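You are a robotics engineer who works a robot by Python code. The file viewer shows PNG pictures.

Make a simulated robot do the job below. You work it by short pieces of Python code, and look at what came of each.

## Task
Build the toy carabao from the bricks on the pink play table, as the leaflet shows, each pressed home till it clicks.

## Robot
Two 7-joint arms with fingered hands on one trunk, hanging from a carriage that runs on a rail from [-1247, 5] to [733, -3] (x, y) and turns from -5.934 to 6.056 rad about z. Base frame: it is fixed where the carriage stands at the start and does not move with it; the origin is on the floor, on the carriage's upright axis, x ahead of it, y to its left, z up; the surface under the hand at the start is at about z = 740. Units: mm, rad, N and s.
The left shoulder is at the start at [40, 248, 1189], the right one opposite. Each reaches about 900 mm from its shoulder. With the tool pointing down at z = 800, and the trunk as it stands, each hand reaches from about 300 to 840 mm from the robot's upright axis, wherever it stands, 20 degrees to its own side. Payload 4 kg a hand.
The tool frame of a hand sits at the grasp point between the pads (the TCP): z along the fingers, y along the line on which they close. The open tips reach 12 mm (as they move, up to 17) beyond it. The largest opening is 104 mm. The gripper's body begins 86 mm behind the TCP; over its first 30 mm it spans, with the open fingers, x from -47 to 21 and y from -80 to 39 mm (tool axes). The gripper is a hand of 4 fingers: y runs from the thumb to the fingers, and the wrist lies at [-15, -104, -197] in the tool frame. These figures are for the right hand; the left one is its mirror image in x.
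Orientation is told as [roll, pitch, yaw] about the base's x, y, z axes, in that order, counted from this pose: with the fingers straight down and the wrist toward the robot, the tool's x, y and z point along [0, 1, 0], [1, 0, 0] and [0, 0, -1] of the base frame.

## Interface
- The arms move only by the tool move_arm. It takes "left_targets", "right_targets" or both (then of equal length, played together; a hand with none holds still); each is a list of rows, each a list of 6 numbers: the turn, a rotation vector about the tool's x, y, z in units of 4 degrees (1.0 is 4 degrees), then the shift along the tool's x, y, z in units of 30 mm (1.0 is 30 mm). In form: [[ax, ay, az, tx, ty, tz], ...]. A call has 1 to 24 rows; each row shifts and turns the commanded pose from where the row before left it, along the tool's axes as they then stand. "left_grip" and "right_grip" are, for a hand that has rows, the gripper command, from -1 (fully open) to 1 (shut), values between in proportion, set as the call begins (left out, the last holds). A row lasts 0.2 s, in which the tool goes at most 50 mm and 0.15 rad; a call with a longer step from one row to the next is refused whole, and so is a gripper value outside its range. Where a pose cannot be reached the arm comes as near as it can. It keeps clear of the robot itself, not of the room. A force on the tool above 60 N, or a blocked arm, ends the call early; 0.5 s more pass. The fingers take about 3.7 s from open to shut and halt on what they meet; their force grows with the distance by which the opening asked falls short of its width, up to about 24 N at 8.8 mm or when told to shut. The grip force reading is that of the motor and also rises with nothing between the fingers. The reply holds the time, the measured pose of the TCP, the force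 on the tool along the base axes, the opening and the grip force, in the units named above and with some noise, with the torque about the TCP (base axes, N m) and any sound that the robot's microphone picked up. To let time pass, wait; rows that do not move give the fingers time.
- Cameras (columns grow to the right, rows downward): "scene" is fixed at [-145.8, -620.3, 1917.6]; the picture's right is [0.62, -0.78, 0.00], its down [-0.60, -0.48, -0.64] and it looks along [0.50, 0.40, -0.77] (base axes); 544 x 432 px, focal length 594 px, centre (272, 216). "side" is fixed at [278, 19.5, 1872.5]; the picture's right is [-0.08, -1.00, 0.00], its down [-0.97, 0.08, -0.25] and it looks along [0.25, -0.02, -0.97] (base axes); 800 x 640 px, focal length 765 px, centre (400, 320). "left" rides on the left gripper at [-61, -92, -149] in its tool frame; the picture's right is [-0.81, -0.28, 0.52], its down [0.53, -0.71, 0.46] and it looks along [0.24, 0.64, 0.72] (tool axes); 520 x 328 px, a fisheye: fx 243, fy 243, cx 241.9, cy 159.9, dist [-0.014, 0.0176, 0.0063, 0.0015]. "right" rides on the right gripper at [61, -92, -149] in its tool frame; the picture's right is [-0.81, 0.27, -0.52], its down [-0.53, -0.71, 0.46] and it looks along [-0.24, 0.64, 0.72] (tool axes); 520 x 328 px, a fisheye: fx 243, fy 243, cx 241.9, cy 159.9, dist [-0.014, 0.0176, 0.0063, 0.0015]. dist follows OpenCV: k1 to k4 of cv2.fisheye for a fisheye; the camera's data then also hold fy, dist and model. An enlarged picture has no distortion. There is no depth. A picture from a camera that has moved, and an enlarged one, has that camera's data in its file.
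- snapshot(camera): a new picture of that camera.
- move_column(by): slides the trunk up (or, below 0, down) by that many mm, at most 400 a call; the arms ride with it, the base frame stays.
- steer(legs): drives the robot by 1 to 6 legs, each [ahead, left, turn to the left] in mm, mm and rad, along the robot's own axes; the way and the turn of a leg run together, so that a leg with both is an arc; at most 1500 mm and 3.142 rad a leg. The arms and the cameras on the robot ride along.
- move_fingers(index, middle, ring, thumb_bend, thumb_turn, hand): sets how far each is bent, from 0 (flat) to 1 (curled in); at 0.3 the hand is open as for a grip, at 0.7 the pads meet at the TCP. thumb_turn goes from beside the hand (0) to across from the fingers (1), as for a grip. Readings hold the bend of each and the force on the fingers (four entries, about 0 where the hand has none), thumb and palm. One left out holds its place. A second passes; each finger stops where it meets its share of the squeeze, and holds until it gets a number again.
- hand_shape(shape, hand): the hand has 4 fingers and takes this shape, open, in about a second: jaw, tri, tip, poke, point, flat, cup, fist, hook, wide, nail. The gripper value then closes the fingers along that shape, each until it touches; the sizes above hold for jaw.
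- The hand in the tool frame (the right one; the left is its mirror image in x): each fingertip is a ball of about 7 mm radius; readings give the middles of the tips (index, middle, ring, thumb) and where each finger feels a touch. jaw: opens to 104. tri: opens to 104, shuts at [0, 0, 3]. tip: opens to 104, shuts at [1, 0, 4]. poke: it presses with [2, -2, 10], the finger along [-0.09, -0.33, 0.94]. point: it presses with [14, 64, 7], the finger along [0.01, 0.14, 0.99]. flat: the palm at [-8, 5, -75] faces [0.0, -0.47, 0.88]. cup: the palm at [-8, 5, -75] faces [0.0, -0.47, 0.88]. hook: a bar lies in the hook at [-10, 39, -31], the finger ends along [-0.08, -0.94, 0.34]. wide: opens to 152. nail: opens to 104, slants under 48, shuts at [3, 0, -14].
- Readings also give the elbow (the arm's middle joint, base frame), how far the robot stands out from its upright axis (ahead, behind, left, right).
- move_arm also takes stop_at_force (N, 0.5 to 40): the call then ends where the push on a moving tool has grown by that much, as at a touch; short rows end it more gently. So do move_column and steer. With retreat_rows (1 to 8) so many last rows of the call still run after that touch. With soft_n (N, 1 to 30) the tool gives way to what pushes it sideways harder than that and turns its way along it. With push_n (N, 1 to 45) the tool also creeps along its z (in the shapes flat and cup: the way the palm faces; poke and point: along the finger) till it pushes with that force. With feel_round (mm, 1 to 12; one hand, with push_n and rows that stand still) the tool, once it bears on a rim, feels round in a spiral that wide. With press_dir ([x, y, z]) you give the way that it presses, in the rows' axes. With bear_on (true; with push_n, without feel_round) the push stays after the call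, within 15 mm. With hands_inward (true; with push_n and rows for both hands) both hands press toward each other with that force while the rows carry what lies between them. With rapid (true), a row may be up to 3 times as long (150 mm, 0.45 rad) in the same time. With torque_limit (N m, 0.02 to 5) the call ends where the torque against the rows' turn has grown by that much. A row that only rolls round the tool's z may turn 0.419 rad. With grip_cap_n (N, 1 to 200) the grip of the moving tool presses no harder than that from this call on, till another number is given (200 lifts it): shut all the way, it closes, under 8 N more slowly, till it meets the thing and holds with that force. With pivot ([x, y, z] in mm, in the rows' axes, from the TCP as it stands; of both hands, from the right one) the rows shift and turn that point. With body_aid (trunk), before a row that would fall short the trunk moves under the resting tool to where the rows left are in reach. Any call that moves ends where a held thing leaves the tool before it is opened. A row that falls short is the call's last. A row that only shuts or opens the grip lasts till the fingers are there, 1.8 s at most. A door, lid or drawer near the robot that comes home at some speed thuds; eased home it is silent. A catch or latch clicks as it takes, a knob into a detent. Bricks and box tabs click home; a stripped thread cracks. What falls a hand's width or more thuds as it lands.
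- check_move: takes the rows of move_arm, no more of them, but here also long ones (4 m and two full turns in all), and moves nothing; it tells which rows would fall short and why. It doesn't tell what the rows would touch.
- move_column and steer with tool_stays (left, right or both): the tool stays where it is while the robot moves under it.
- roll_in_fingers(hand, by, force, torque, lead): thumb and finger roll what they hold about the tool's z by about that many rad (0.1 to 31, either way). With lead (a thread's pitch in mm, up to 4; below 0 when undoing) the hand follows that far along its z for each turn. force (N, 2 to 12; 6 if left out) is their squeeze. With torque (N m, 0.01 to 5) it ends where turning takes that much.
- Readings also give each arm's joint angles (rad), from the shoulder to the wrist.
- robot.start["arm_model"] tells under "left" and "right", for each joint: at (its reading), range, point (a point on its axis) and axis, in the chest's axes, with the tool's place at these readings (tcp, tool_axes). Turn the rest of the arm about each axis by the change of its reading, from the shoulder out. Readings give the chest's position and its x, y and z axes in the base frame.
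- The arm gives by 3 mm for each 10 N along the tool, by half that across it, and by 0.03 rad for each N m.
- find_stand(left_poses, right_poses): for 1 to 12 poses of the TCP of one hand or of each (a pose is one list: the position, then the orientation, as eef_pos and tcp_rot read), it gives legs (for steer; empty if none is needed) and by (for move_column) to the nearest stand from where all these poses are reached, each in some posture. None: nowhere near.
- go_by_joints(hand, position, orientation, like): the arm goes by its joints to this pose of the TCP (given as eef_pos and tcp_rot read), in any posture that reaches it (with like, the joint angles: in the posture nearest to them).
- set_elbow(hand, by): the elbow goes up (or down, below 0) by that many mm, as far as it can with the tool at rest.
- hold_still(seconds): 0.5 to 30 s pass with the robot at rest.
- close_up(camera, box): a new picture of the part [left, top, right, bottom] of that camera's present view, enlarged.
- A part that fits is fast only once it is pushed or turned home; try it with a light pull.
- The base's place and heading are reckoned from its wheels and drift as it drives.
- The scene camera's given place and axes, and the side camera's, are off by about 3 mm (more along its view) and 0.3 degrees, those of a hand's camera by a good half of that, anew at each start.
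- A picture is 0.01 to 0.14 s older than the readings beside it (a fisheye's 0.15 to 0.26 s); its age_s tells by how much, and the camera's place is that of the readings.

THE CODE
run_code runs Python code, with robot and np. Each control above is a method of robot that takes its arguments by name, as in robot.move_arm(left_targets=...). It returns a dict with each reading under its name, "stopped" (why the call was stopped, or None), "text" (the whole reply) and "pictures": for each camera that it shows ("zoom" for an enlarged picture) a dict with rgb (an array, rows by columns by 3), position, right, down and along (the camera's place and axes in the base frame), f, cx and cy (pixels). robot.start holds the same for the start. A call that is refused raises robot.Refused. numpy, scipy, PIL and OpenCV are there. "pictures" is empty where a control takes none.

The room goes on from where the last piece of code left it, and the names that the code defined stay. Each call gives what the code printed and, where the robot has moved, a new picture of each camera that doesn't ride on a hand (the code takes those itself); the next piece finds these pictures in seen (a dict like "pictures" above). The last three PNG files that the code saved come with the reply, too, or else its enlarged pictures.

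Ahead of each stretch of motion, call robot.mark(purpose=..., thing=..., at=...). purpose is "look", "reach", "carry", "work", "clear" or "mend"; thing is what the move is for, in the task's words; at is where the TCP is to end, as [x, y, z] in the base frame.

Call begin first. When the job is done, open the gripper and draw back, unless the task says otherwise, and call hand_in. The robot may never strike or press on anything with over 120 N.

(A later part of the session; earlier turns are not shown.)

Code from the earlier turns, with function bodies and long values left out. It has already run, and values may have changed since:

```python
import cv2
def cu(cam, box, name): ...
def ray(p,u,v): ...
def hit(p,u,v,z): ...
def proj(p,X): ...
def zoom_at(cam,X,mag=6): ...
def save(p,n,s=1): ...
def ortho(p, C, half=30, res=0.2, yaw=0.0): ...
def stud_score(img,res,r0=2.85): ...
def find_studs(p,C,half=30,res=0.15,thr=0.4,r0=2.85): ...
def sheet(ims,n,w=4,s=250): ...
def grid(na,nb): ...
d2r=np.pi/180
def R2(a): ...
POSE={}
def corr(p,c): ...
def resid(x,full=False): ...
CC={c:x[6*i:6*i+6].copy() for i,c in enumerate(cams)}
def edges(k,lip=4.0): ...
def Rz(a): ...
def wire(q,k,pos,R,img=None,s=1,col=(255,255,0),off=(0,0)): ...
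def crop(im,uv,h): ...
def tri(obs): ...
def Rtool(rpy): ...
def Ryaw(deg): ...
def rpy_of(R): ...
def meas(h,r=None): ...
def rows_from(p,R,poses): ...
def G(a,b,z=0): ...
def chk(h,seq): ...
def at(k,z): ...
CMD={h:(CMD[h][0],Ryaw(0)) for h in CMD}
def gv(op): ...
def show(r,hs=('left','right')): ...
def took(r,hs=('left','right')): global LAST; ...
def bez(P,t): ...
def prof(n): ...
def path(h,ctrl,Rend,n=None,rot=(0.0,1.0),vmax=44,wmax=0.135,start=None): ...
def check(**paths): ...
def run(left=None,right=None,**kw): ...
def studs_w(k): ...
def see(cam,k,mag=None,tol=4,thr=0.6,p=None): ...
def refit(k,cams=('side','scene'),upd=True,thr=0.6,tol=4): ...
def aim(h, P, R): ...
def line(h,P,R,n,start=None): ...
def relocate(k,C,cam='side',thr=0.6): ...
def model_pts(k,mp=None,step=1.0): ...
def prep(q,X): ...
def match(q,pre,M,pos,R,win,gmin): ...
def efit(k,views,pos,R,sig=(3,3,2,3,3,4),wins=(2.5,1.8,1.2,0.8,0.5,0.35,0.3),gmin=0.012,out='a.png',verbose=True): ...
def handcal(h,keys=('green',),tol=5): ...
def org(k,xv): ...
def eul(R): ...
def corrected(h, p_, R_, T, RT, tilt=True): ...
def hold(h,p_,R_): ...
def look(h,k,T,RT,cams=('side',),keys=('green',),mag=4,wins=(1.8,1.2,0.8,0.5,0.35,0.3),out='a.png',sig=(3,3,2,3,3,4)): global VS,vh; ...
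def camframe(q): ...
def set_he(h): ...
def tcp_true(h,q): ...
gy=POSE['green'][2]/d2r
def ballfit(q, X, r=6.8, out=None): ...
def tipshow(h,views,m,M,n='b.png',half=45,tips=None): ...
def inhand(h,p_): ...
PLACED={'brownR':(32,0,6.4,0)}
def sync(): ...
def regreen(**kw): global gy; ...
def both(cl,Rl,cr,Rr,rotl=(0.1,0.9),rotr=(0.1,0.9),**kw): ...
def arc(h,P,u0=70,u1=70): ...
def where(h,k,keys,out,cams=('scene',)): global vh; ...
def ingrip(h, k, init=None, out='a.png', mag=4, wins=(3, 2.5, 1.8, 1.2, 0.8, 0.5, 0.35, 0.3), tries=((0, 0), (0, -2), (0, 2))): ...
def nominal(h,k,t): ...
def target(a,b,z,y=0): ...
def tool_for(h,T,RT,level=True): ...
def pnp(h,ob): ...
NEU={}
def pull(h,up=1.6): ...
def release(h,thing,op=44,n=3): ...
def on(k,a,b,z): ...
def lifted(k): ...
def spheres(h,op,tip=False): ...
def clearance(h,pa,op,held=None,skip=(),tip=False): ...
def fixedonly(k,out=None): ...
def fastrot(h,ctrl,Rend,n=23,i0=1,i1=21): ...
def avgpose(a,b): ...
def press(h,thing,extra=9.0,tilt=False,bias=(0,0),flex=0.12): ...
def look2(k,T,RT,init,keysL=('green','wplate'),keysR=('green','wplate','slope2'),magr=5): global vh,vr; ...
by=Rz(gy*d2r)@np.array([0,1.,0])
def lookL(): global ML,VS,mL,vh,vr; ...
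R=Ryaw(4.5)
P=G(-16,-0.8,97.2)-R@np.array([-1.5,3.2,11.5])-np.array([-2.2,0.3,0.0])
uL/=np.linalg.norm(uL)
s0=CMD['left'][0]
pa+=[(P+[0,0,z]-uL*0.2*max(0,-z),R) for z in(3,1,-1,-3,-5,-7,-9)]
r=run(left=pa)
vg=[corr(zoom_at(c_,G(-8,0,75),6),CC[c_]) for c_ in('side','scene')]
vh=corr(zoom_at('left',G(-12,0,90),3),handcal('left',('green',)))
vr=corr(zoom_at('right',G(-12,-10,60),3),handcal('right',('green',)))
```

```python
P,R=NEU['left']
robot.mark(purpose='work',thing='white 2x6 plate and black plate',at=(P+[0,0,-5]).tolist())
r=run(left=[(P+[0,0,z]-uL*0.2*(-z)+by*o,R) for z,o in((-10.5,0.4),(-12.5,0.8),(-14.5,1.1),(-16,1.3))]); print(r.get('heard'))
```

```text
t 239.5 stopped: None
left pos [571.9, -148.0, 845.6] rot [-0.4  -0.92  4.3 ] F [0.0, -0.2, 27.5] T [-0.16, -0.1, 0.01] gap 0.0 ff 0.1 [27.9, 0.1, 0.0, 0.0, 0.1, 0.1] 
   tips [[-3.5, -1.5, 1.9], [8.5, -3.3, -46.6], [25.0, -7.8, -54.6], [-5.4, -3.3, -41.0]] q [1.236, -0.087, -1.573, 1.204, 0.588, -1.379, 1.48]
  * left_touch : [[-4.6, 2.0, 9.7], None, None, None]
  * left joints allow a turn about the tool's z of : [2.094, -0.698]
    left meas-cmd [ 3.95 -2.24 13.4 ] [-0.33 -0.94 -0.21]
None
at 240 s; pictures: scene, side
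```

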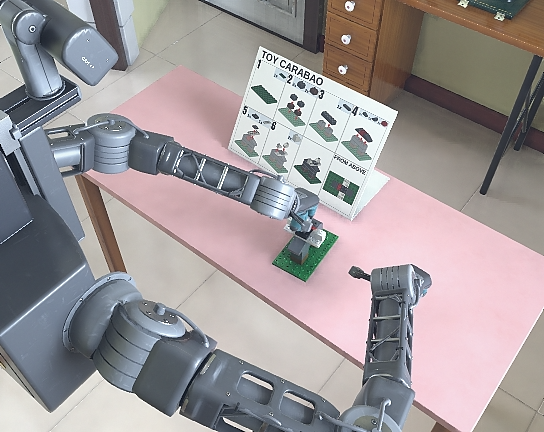

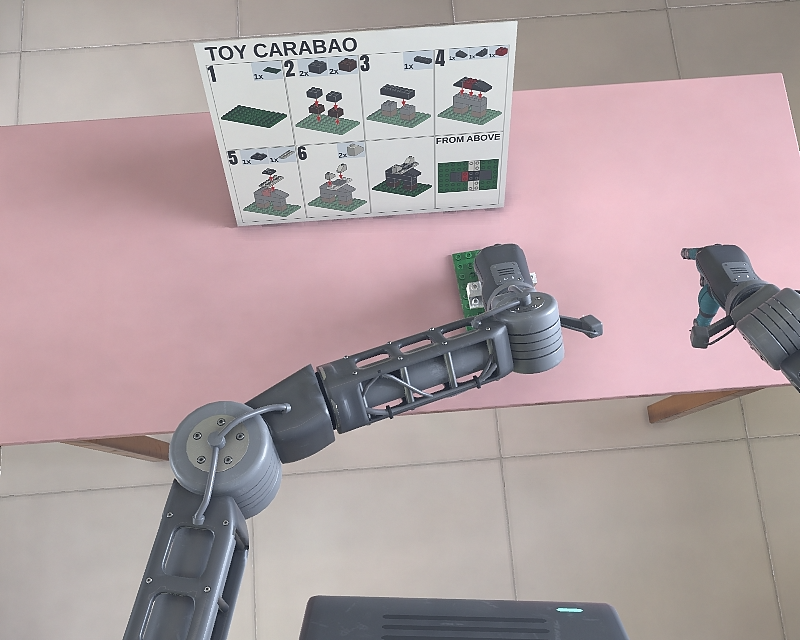

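```python
regreen(tol=6); regreen()
vg=[corr(zoom_at(c_,G(-8,0,75),6),CC[c_]) for c_ in('side','scene')]
vh=corr(zoom_at('left',G(-12,0,90),3),handcal('left',('green',)))
vr=corr(zoom_at('right',G(-12,-10,60),3),handcal('right',('green',)))
for k in('wplate','wsR'):
    p0,R0_=target(*PLACED[k])
    for nm,vv in(('scene',[vg[1]]),('side',[vg[0]]),('left',[vh]),('right',[vr])):
        p1,R1,n=efit(k,vv,p0,R0_,wins=(0.8,0.5,0.3),out=None,verbose=False,sig=(0.01,0.01,2,1,0.3,0.02)); print(k,nm,'off seat',p1-p0,eul(R1@R0_.T),n)
sheet([('',v['rgb']) for v in vg+[vh,vr]],'b.png',2,600)
```

```text
green side 10 [-0.3   0.08]
  green scene 32 [-0.02 -0.06]
green change [ 0.04 -0.01] 0.01
  green side 10 [-0.34  0.08]
  green scene 32 [-0.08 -0.04]
green change [-0.  0.] -0.0
pnp left 32 c [-0.49  2.66 -0.08  0.06  0.2  -0.15] rms 0.158
pnp right 51 c [-0.01 -0.09  2.18 -0.01  0.2   0.02] rms 0.111
wplate scene off seat [0.   0.02 0.03] [0.42 0.05 0.01] 220
wplate side off seat [0.   0.   0.36] [ 0.19 -0.12  0.02] 136
wplate left off seat [-0.    0.02  0.38] [0.42 0.04 0.  ] 140
wplate right off seat [-0.01  0.03  0.07] [ 0.55  0.19 -0.01] 169
wsR scene off seat [ 0.01  0.03 -0.28] [ 0.22 -0.06  0.  ] 104
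wsR side off seat [0.05 0.43 0.3 ] [ 2.55 -0.31 -0.01] 61
wsR left off seat [0.07 0.1  0.29] [ 0.6  -0.44 -0.  ] 74
wsR right off seat [ 0.01  0.07 -0.18] [ 0.43 -0.07 -0.01] 57
at 245 s; pictures: b.png
```

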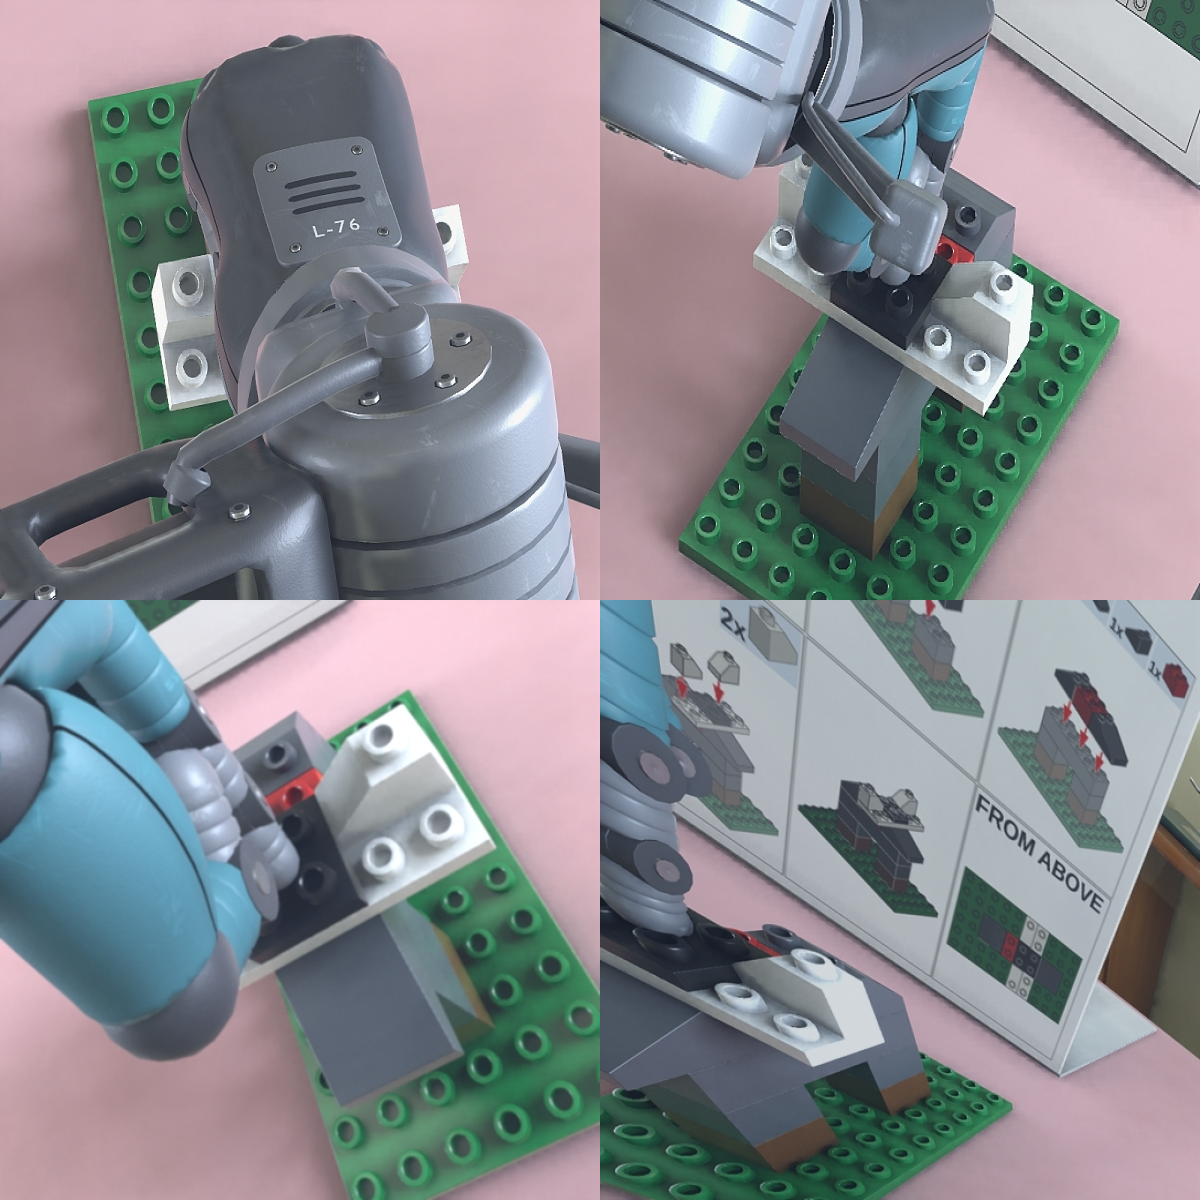

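```python
P,R=NEU['left']; EL=np.array([520,120,860.])
pre=[(P+[0,0,-11]-uL*2.2+by*0.5,R),(P+[0,0,-4]-uL*0.8,R),(P+[0,0,6],R),(P+[0,0,20],R)]
st=pre[-1]
pl=pre+path('left',[st[0]+[0,0,25],st[0]+[0,10,45],EL+[0,-120,50],EL],Ryaw(-8),start=st,rot=(0.2,0.9))[1:]
pl+=[pl[-1]]
print([round(float(np.linalg.norm(a[0]-b[0]))) for a,b in zip(pl[1:],pl)],[tuple(np.round(a[0]-P)) for a in pl[3:8]])
if check(left=pl):
    robot.mark(purpose='clear',thing='toy carabao',at=EL.tolist())
    r=run(left=pl)
    if not r['stopped']: took(robot.hand_shape(shape='jaw',hand='left'))
```

```text
[7, 10, 14, 31, 41, 42, 42, 42, 42, 33, 17, 4, 0] [(np.float64(0.0), np.float64(0.0), np.float64(20.0)), (np.float64(-4.0), np.float64(17.0), np.float64(46.0)), (np.float64(-15.0), np.float64(56.0), np.float64(53.0)), (np.float64(-26.0), np.float64(96.0), np.float64(52.0)), (np.float64(-35.0), np.float64(137.0), np.float64(48.0))]
check: 14 rows; every row is in reach
t 249.7 stopped: None
left pos [521.1, 119.5, 860.8] rot [ 0.11 -0.17 -8.14] F [0.7, 0.3, -0.2] T [0.02, -0.01, 0.03] gap 0.0 ff 0.1 [0.0, 0.0, 0.0, 0.0, 0.0, 0.0] 
   tips [[-3.7, 1.5, 2.6], [8.5, -3.3, -46.6], [25.0, -7.8, -54.6], [-5.4, -3.3, -41.0]] q [1.229, 0.822, -1.562, 2.016, 0.644, -1.18, 1.227]
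  * left joints allow a turn about the tool's z of : [3.84, -2.094]
    left meas-cmd [ 1.1 -0.5  0.8] [ 0.09 -0.19 -0.14]
t 250.6 stopped: None
left pos [521.2, 119.3, 860.7] rot [ 0.11 -0.06 -8.14] F [0.3, -0.1, 0.6] T [0.03, 0.04, -0.02] gap 95.2 ff 0.0 [0.1, 0.1, 0.0, 0.0, 0.0, 0.1] 
   tips [[-4.4, 54.4, 3.8], [10.8, 51.1, 4.6], [28.2, 55.7, 0.8], [-0.2, -55.2, 3.0]] q [1.229, 0.82, -1.562, 2.014, 0.646, -1.182, 1.227]
right pos [551.0, -420.3, 825.6] rot [ 0.06 -0.17 -1.72] F [1.0, -0.1, 0.3] T [0.01, 0.0, 0.01] gap 96.8 ff 0.0 [0.1, 0.0, 0.0, 0.0, 0.1, 0.1] 
   tips [[0.1, 57.1, 3.1], [-9.5, -3.8, -46.6], [-24.3, -7.0, -56.1], [-0.2, -59.4, 2.1]] q [0.737, 1.295, -1.051, 1.772, 0.899, -0.782, 0.691]
at 251 s; pictures: scene, side
```

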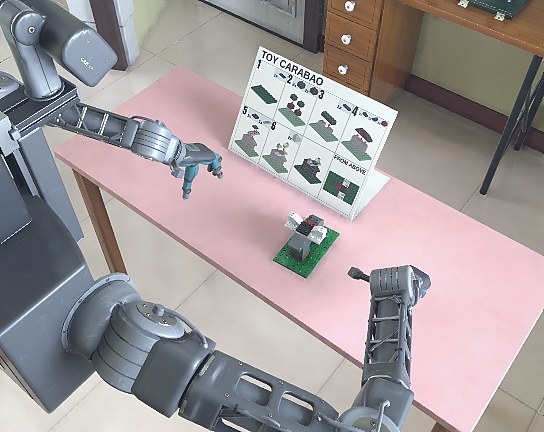

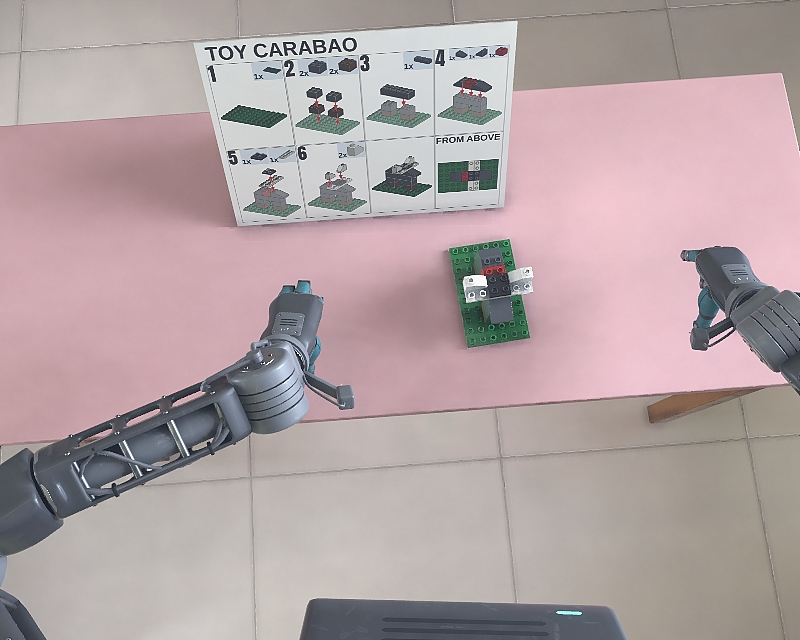

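```python
vg=[corr(zoom_at(c_,G(5,0,45),5.5),CC[c_]) for c_ in('side','scene')]
best=None
for dx in(4,7,10,13):
    for dy in(-1,2,5):
        for dw in(0,2.5):
            r_=efit('green',vg,G(0,0,0)+[dx,dy,0],Rz((gy+dw)*d2r),out=None,wins=(2.5,1.5,0.8,0.5,0.3),verbose=False,sig=(3,3,0.02,0.02,0.02,4))
            if best is None or r_[2]>best[2]: best=r_
print(best[0]-G(0,0,0),eul(best[1]),best[2])
POSE['green']=np.r_[best[0][:2],eul(best[1])[2]*d2r]; regreen(); print(POSE['green'],gy)
vl=corr(zoom_at('left',G(-5,0,50),3),handcal('left',('green',)))
vr=corr(zoom_at('right',G(-5,0,50),3),handcal('right',('green',)))
sheet([('',v['rgb']) for v in vg+[vl,vr]],'b.png',2,700)
for k in PLACED:
    if k=='green': continue
    p0,R0_=target(*PLACED[k])
    p1,R1,n=efit(k,vg+[vl,vr],p0,R0_,wins=(0.8,0.5,0.3),out={'wplate':'a.png','wsL':'c.png'}.get(k),verbose=False,sig=(1,1,1,1,1,1)); print(k,'off seat',p1-p0,eul(R1@R0_.T),n)
```

```text
[ 9.28  4.1  -0.04] [-0.01 -0.03  4.57] 2180
  green side 34 [-0.04  0.02]
  green scene 32 [-0.04  0.14]
green change [ 0.02 -0.02] -0.01
[ 596.87 -143.61    0.08] 4.557132306510006
pnp left 45 c [-1.43  1.8  -1.08 -0.06  0.24  0.06] rms 0.088
pnp right 59 c [-1.24  0.39  1.7   0.08  0.25 -0.  ] rms 0.108
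brownR off seat [ 0.09  0.04 -0.15] [-0.2   0.3  -0.45] 159
brownL off seat [ 0.06 -0.01 -0.24] [-0.04  0.17 -0.02] 357
grey2 off seat [-0.19  0.03 -0.24] [ 0.04 -0.09 -0.14] 163
grey1 off seat [ 0.14  0.01 -0.2 ] [ 0.33 -0.44 -0.11] 315
long off seat [-0.07 -0.08 -0.28] [-0.13  0.39 -0.05] 257
slope2 off seat [ 0.11 -0.29  0.21] [ 0.07 -0.23  0.29] 438
red off seat [-0.1  -0.07  0.19] [0.64 0.53 0.21] 206
slope3 off seat [0.13 0.3  0.28] [0.41 0.08 0.1 ] 370
wplate off seat [ 0.04 -0.22  0.06] [-0.2  -0.08 -0.28] 816
black off seat [ 0.05 -0.31  0.13] [-0.46 -0.18 -0.48] 484
wsR off seat [-0.17 -0.14  0.2 ] [ 0.58  0.15 -0.12] 345
wsL off seat [ 0.22 -0.32  0.19] [ 0.07 -0.33 -0.54] 325
at 257 s; pictures: b.png, a.png, c.png
```

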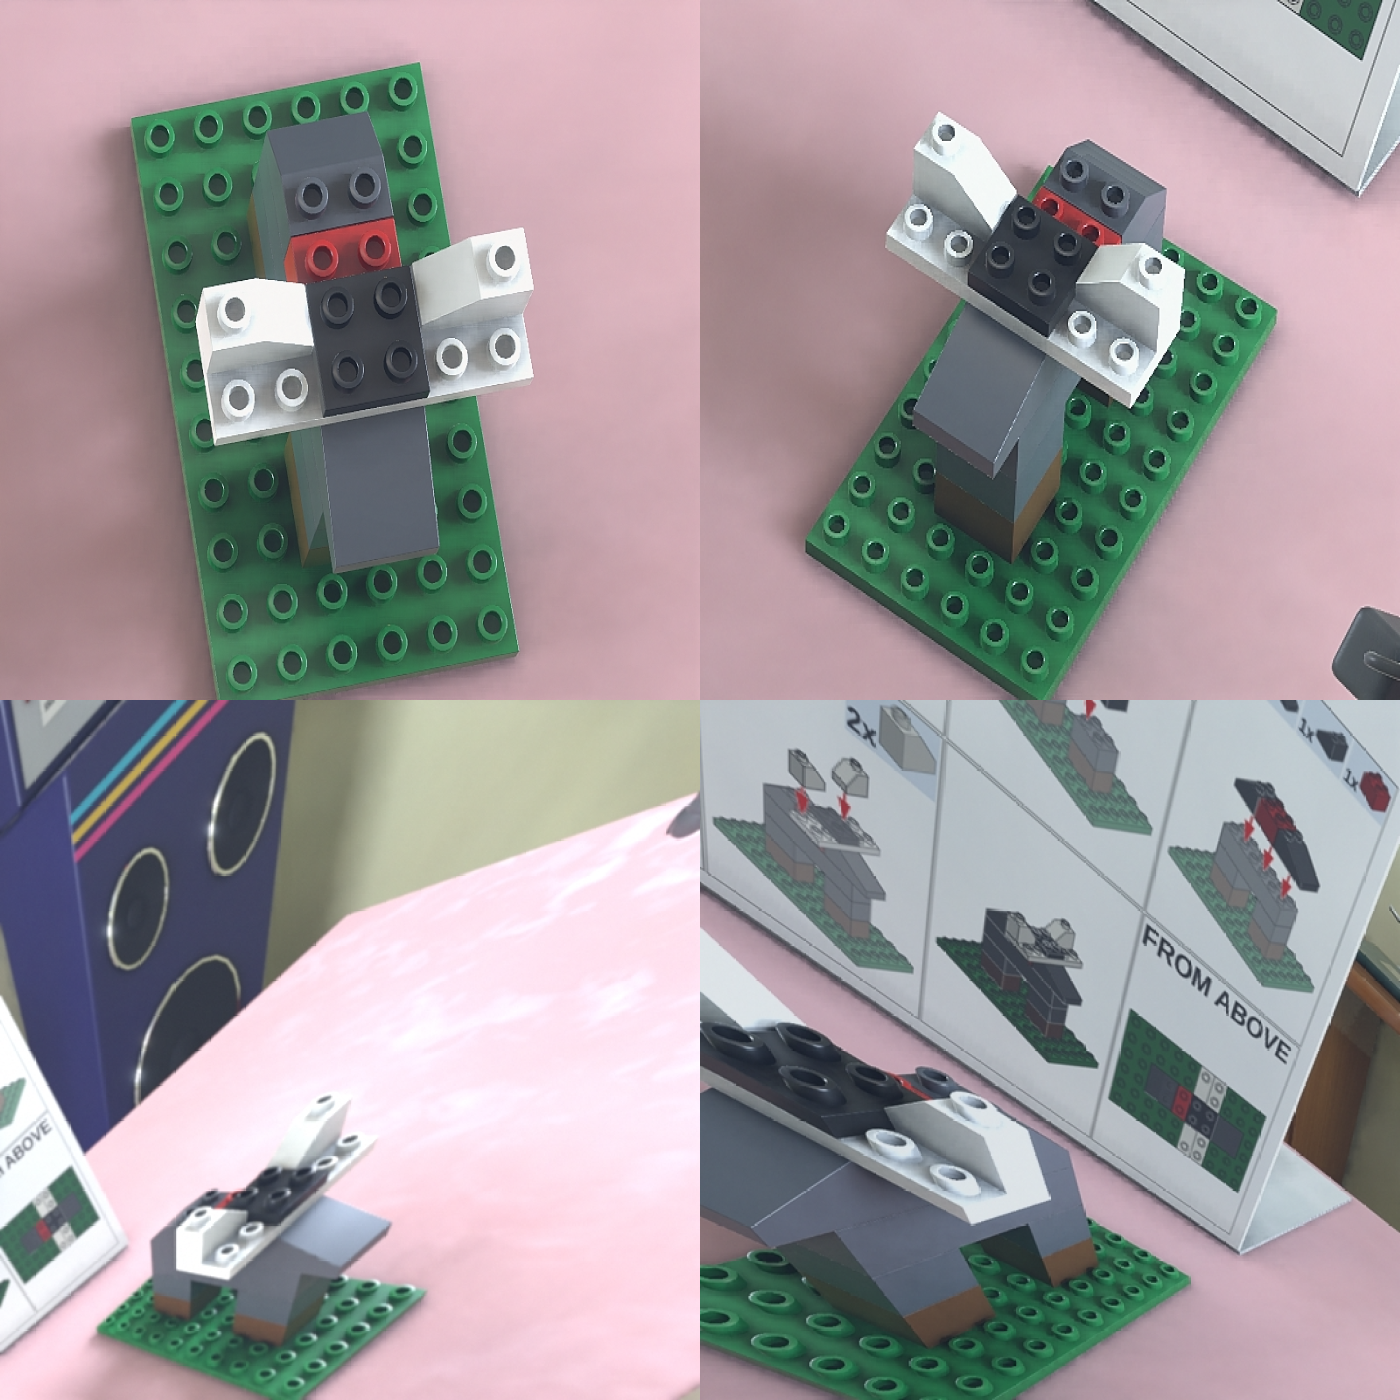

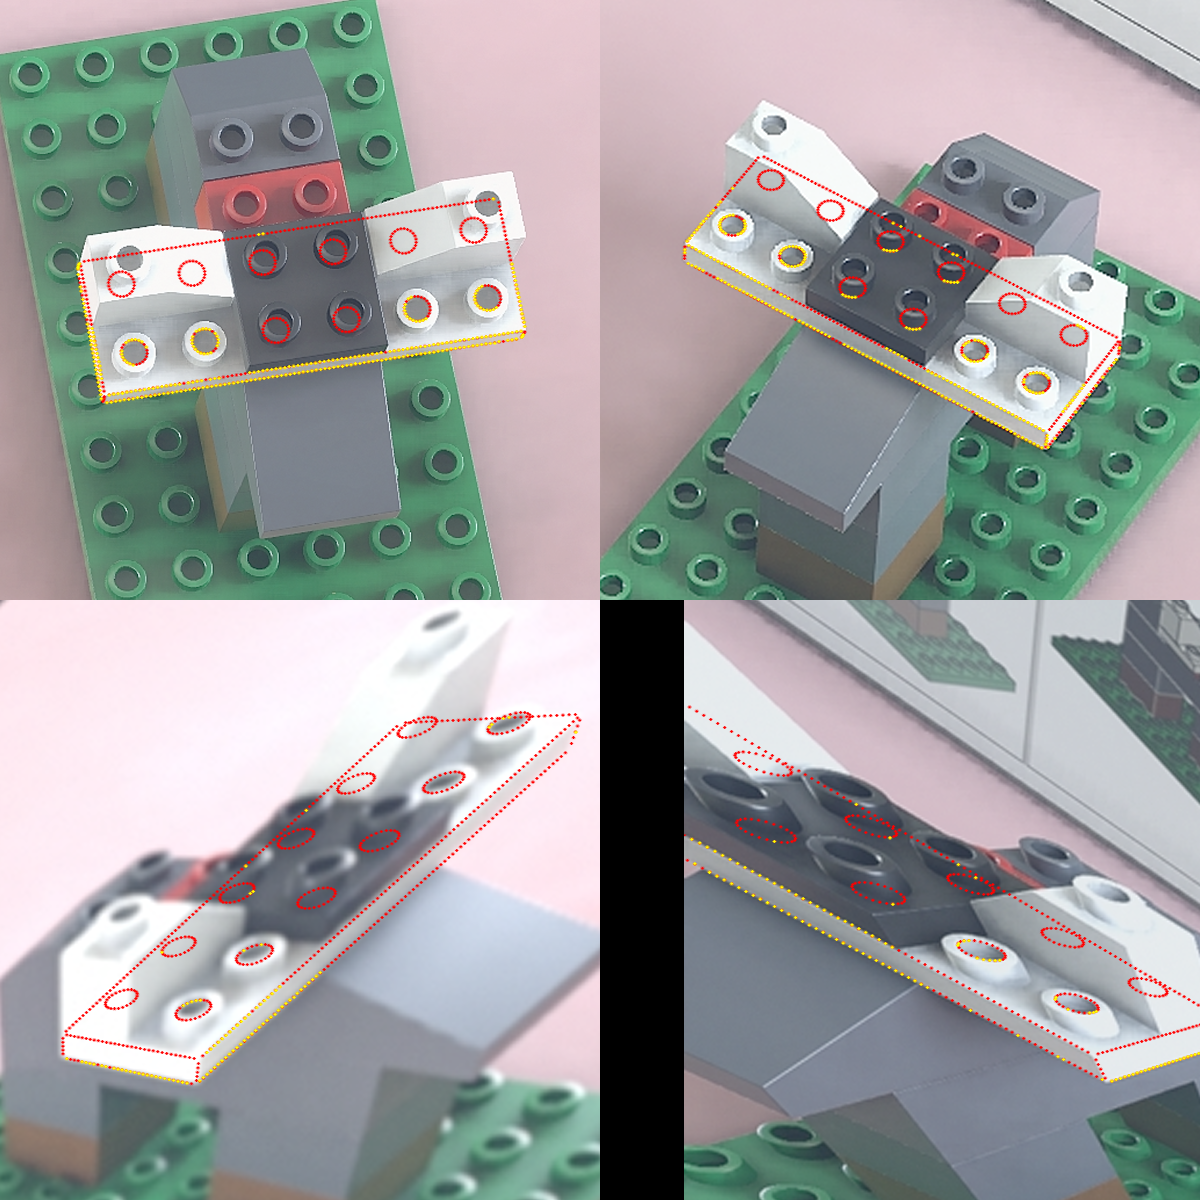

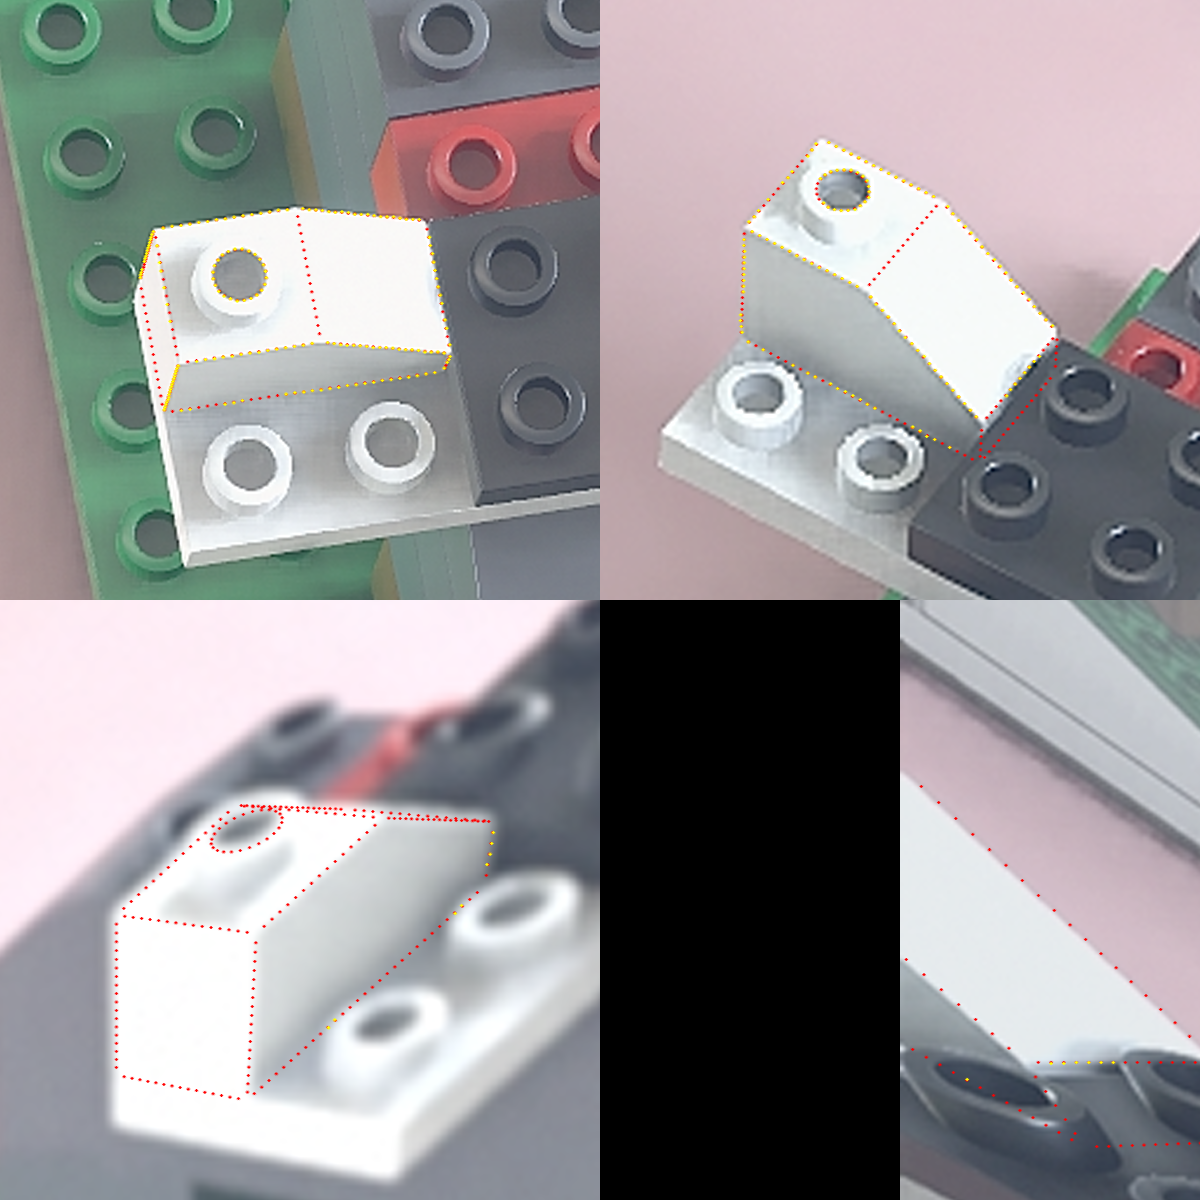

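```python
s0=robot.start['pictures']; now={c:robot.snapshot(camera=c)['pictures'][c] for c in('side','scene')}
save(np.hstack([s0['side']['rgb'],now['side']['rgb']]),'a.png'); save(np.hstack([s0['scene']['rgb'],now['scene']['rgb']]),'b.png')
def gc(p):
    im=p['rgb'].astype(int); m=(im[...,1]-im[...,0]>20)&(im[...,1]-im[...,2]>8); m[:225]=0; m[380:]=0; m[:,:420]=0; m[:,570:]=0
    (cx,cy),_,ang=cv2.minAreaRect(np.argwhere(m)[:,::-1].astype(np.float32)); return np.array([cx,cy]),ang
a,b=gc(s0['side']),gc(now['side']); print(a,b,np.linalg.norm(a[0]-b[0])*1175/765)
z=robot.close_up(camera='side',box=[190,15,525,230])['pictures']['zoom']; save(z,'c.png',1.7)
```

```text
(array([491.69, 298.37]), 79.3803482055664) (array([488.91, 292.42]), 79.0888671875) 10.089736340458552
at 260 s; pictures: a.png, b.png, c.png
```

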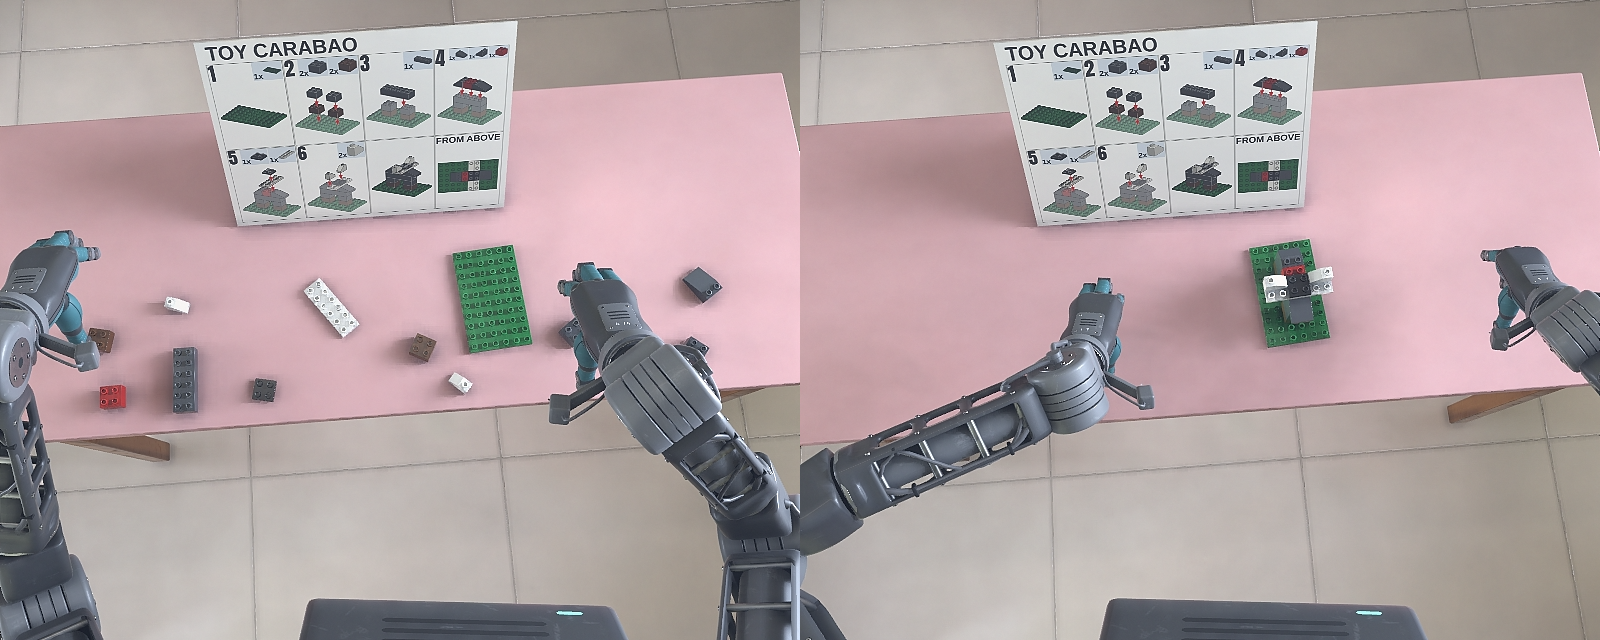

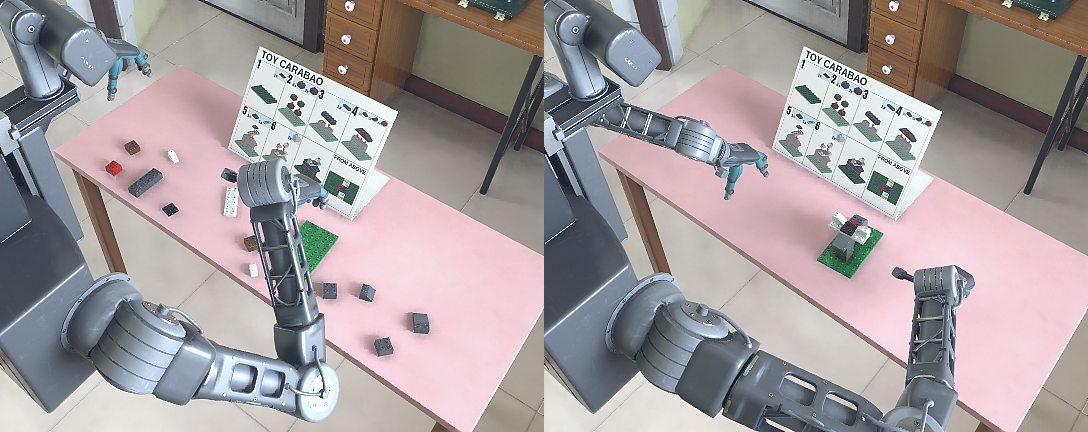

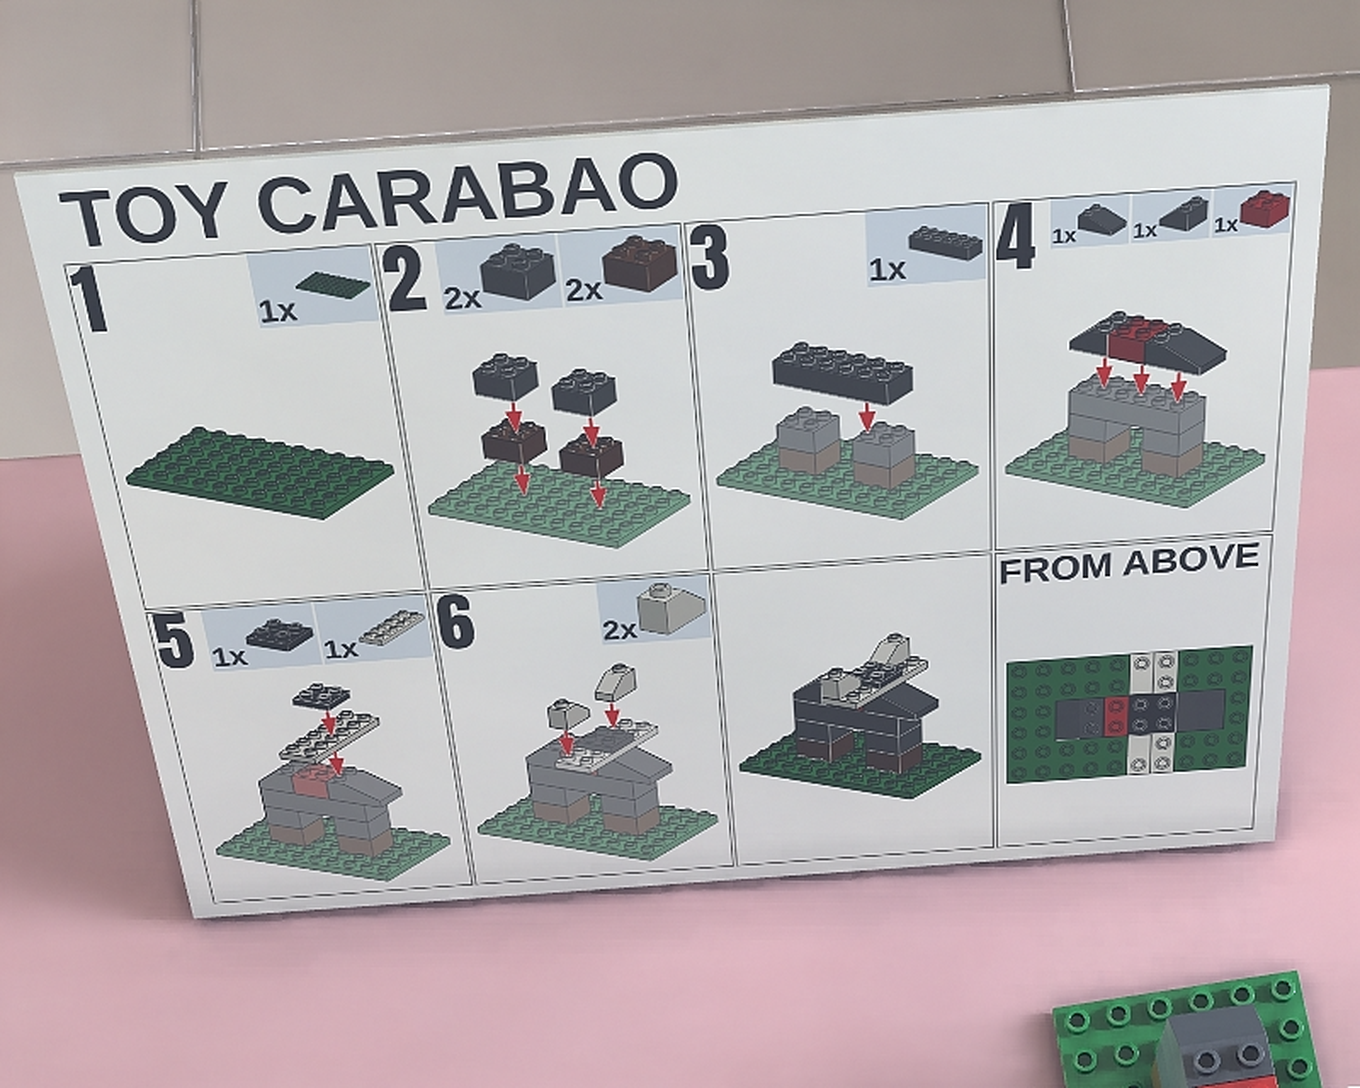

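Request:
hand_in()

```text
Handed in.
```

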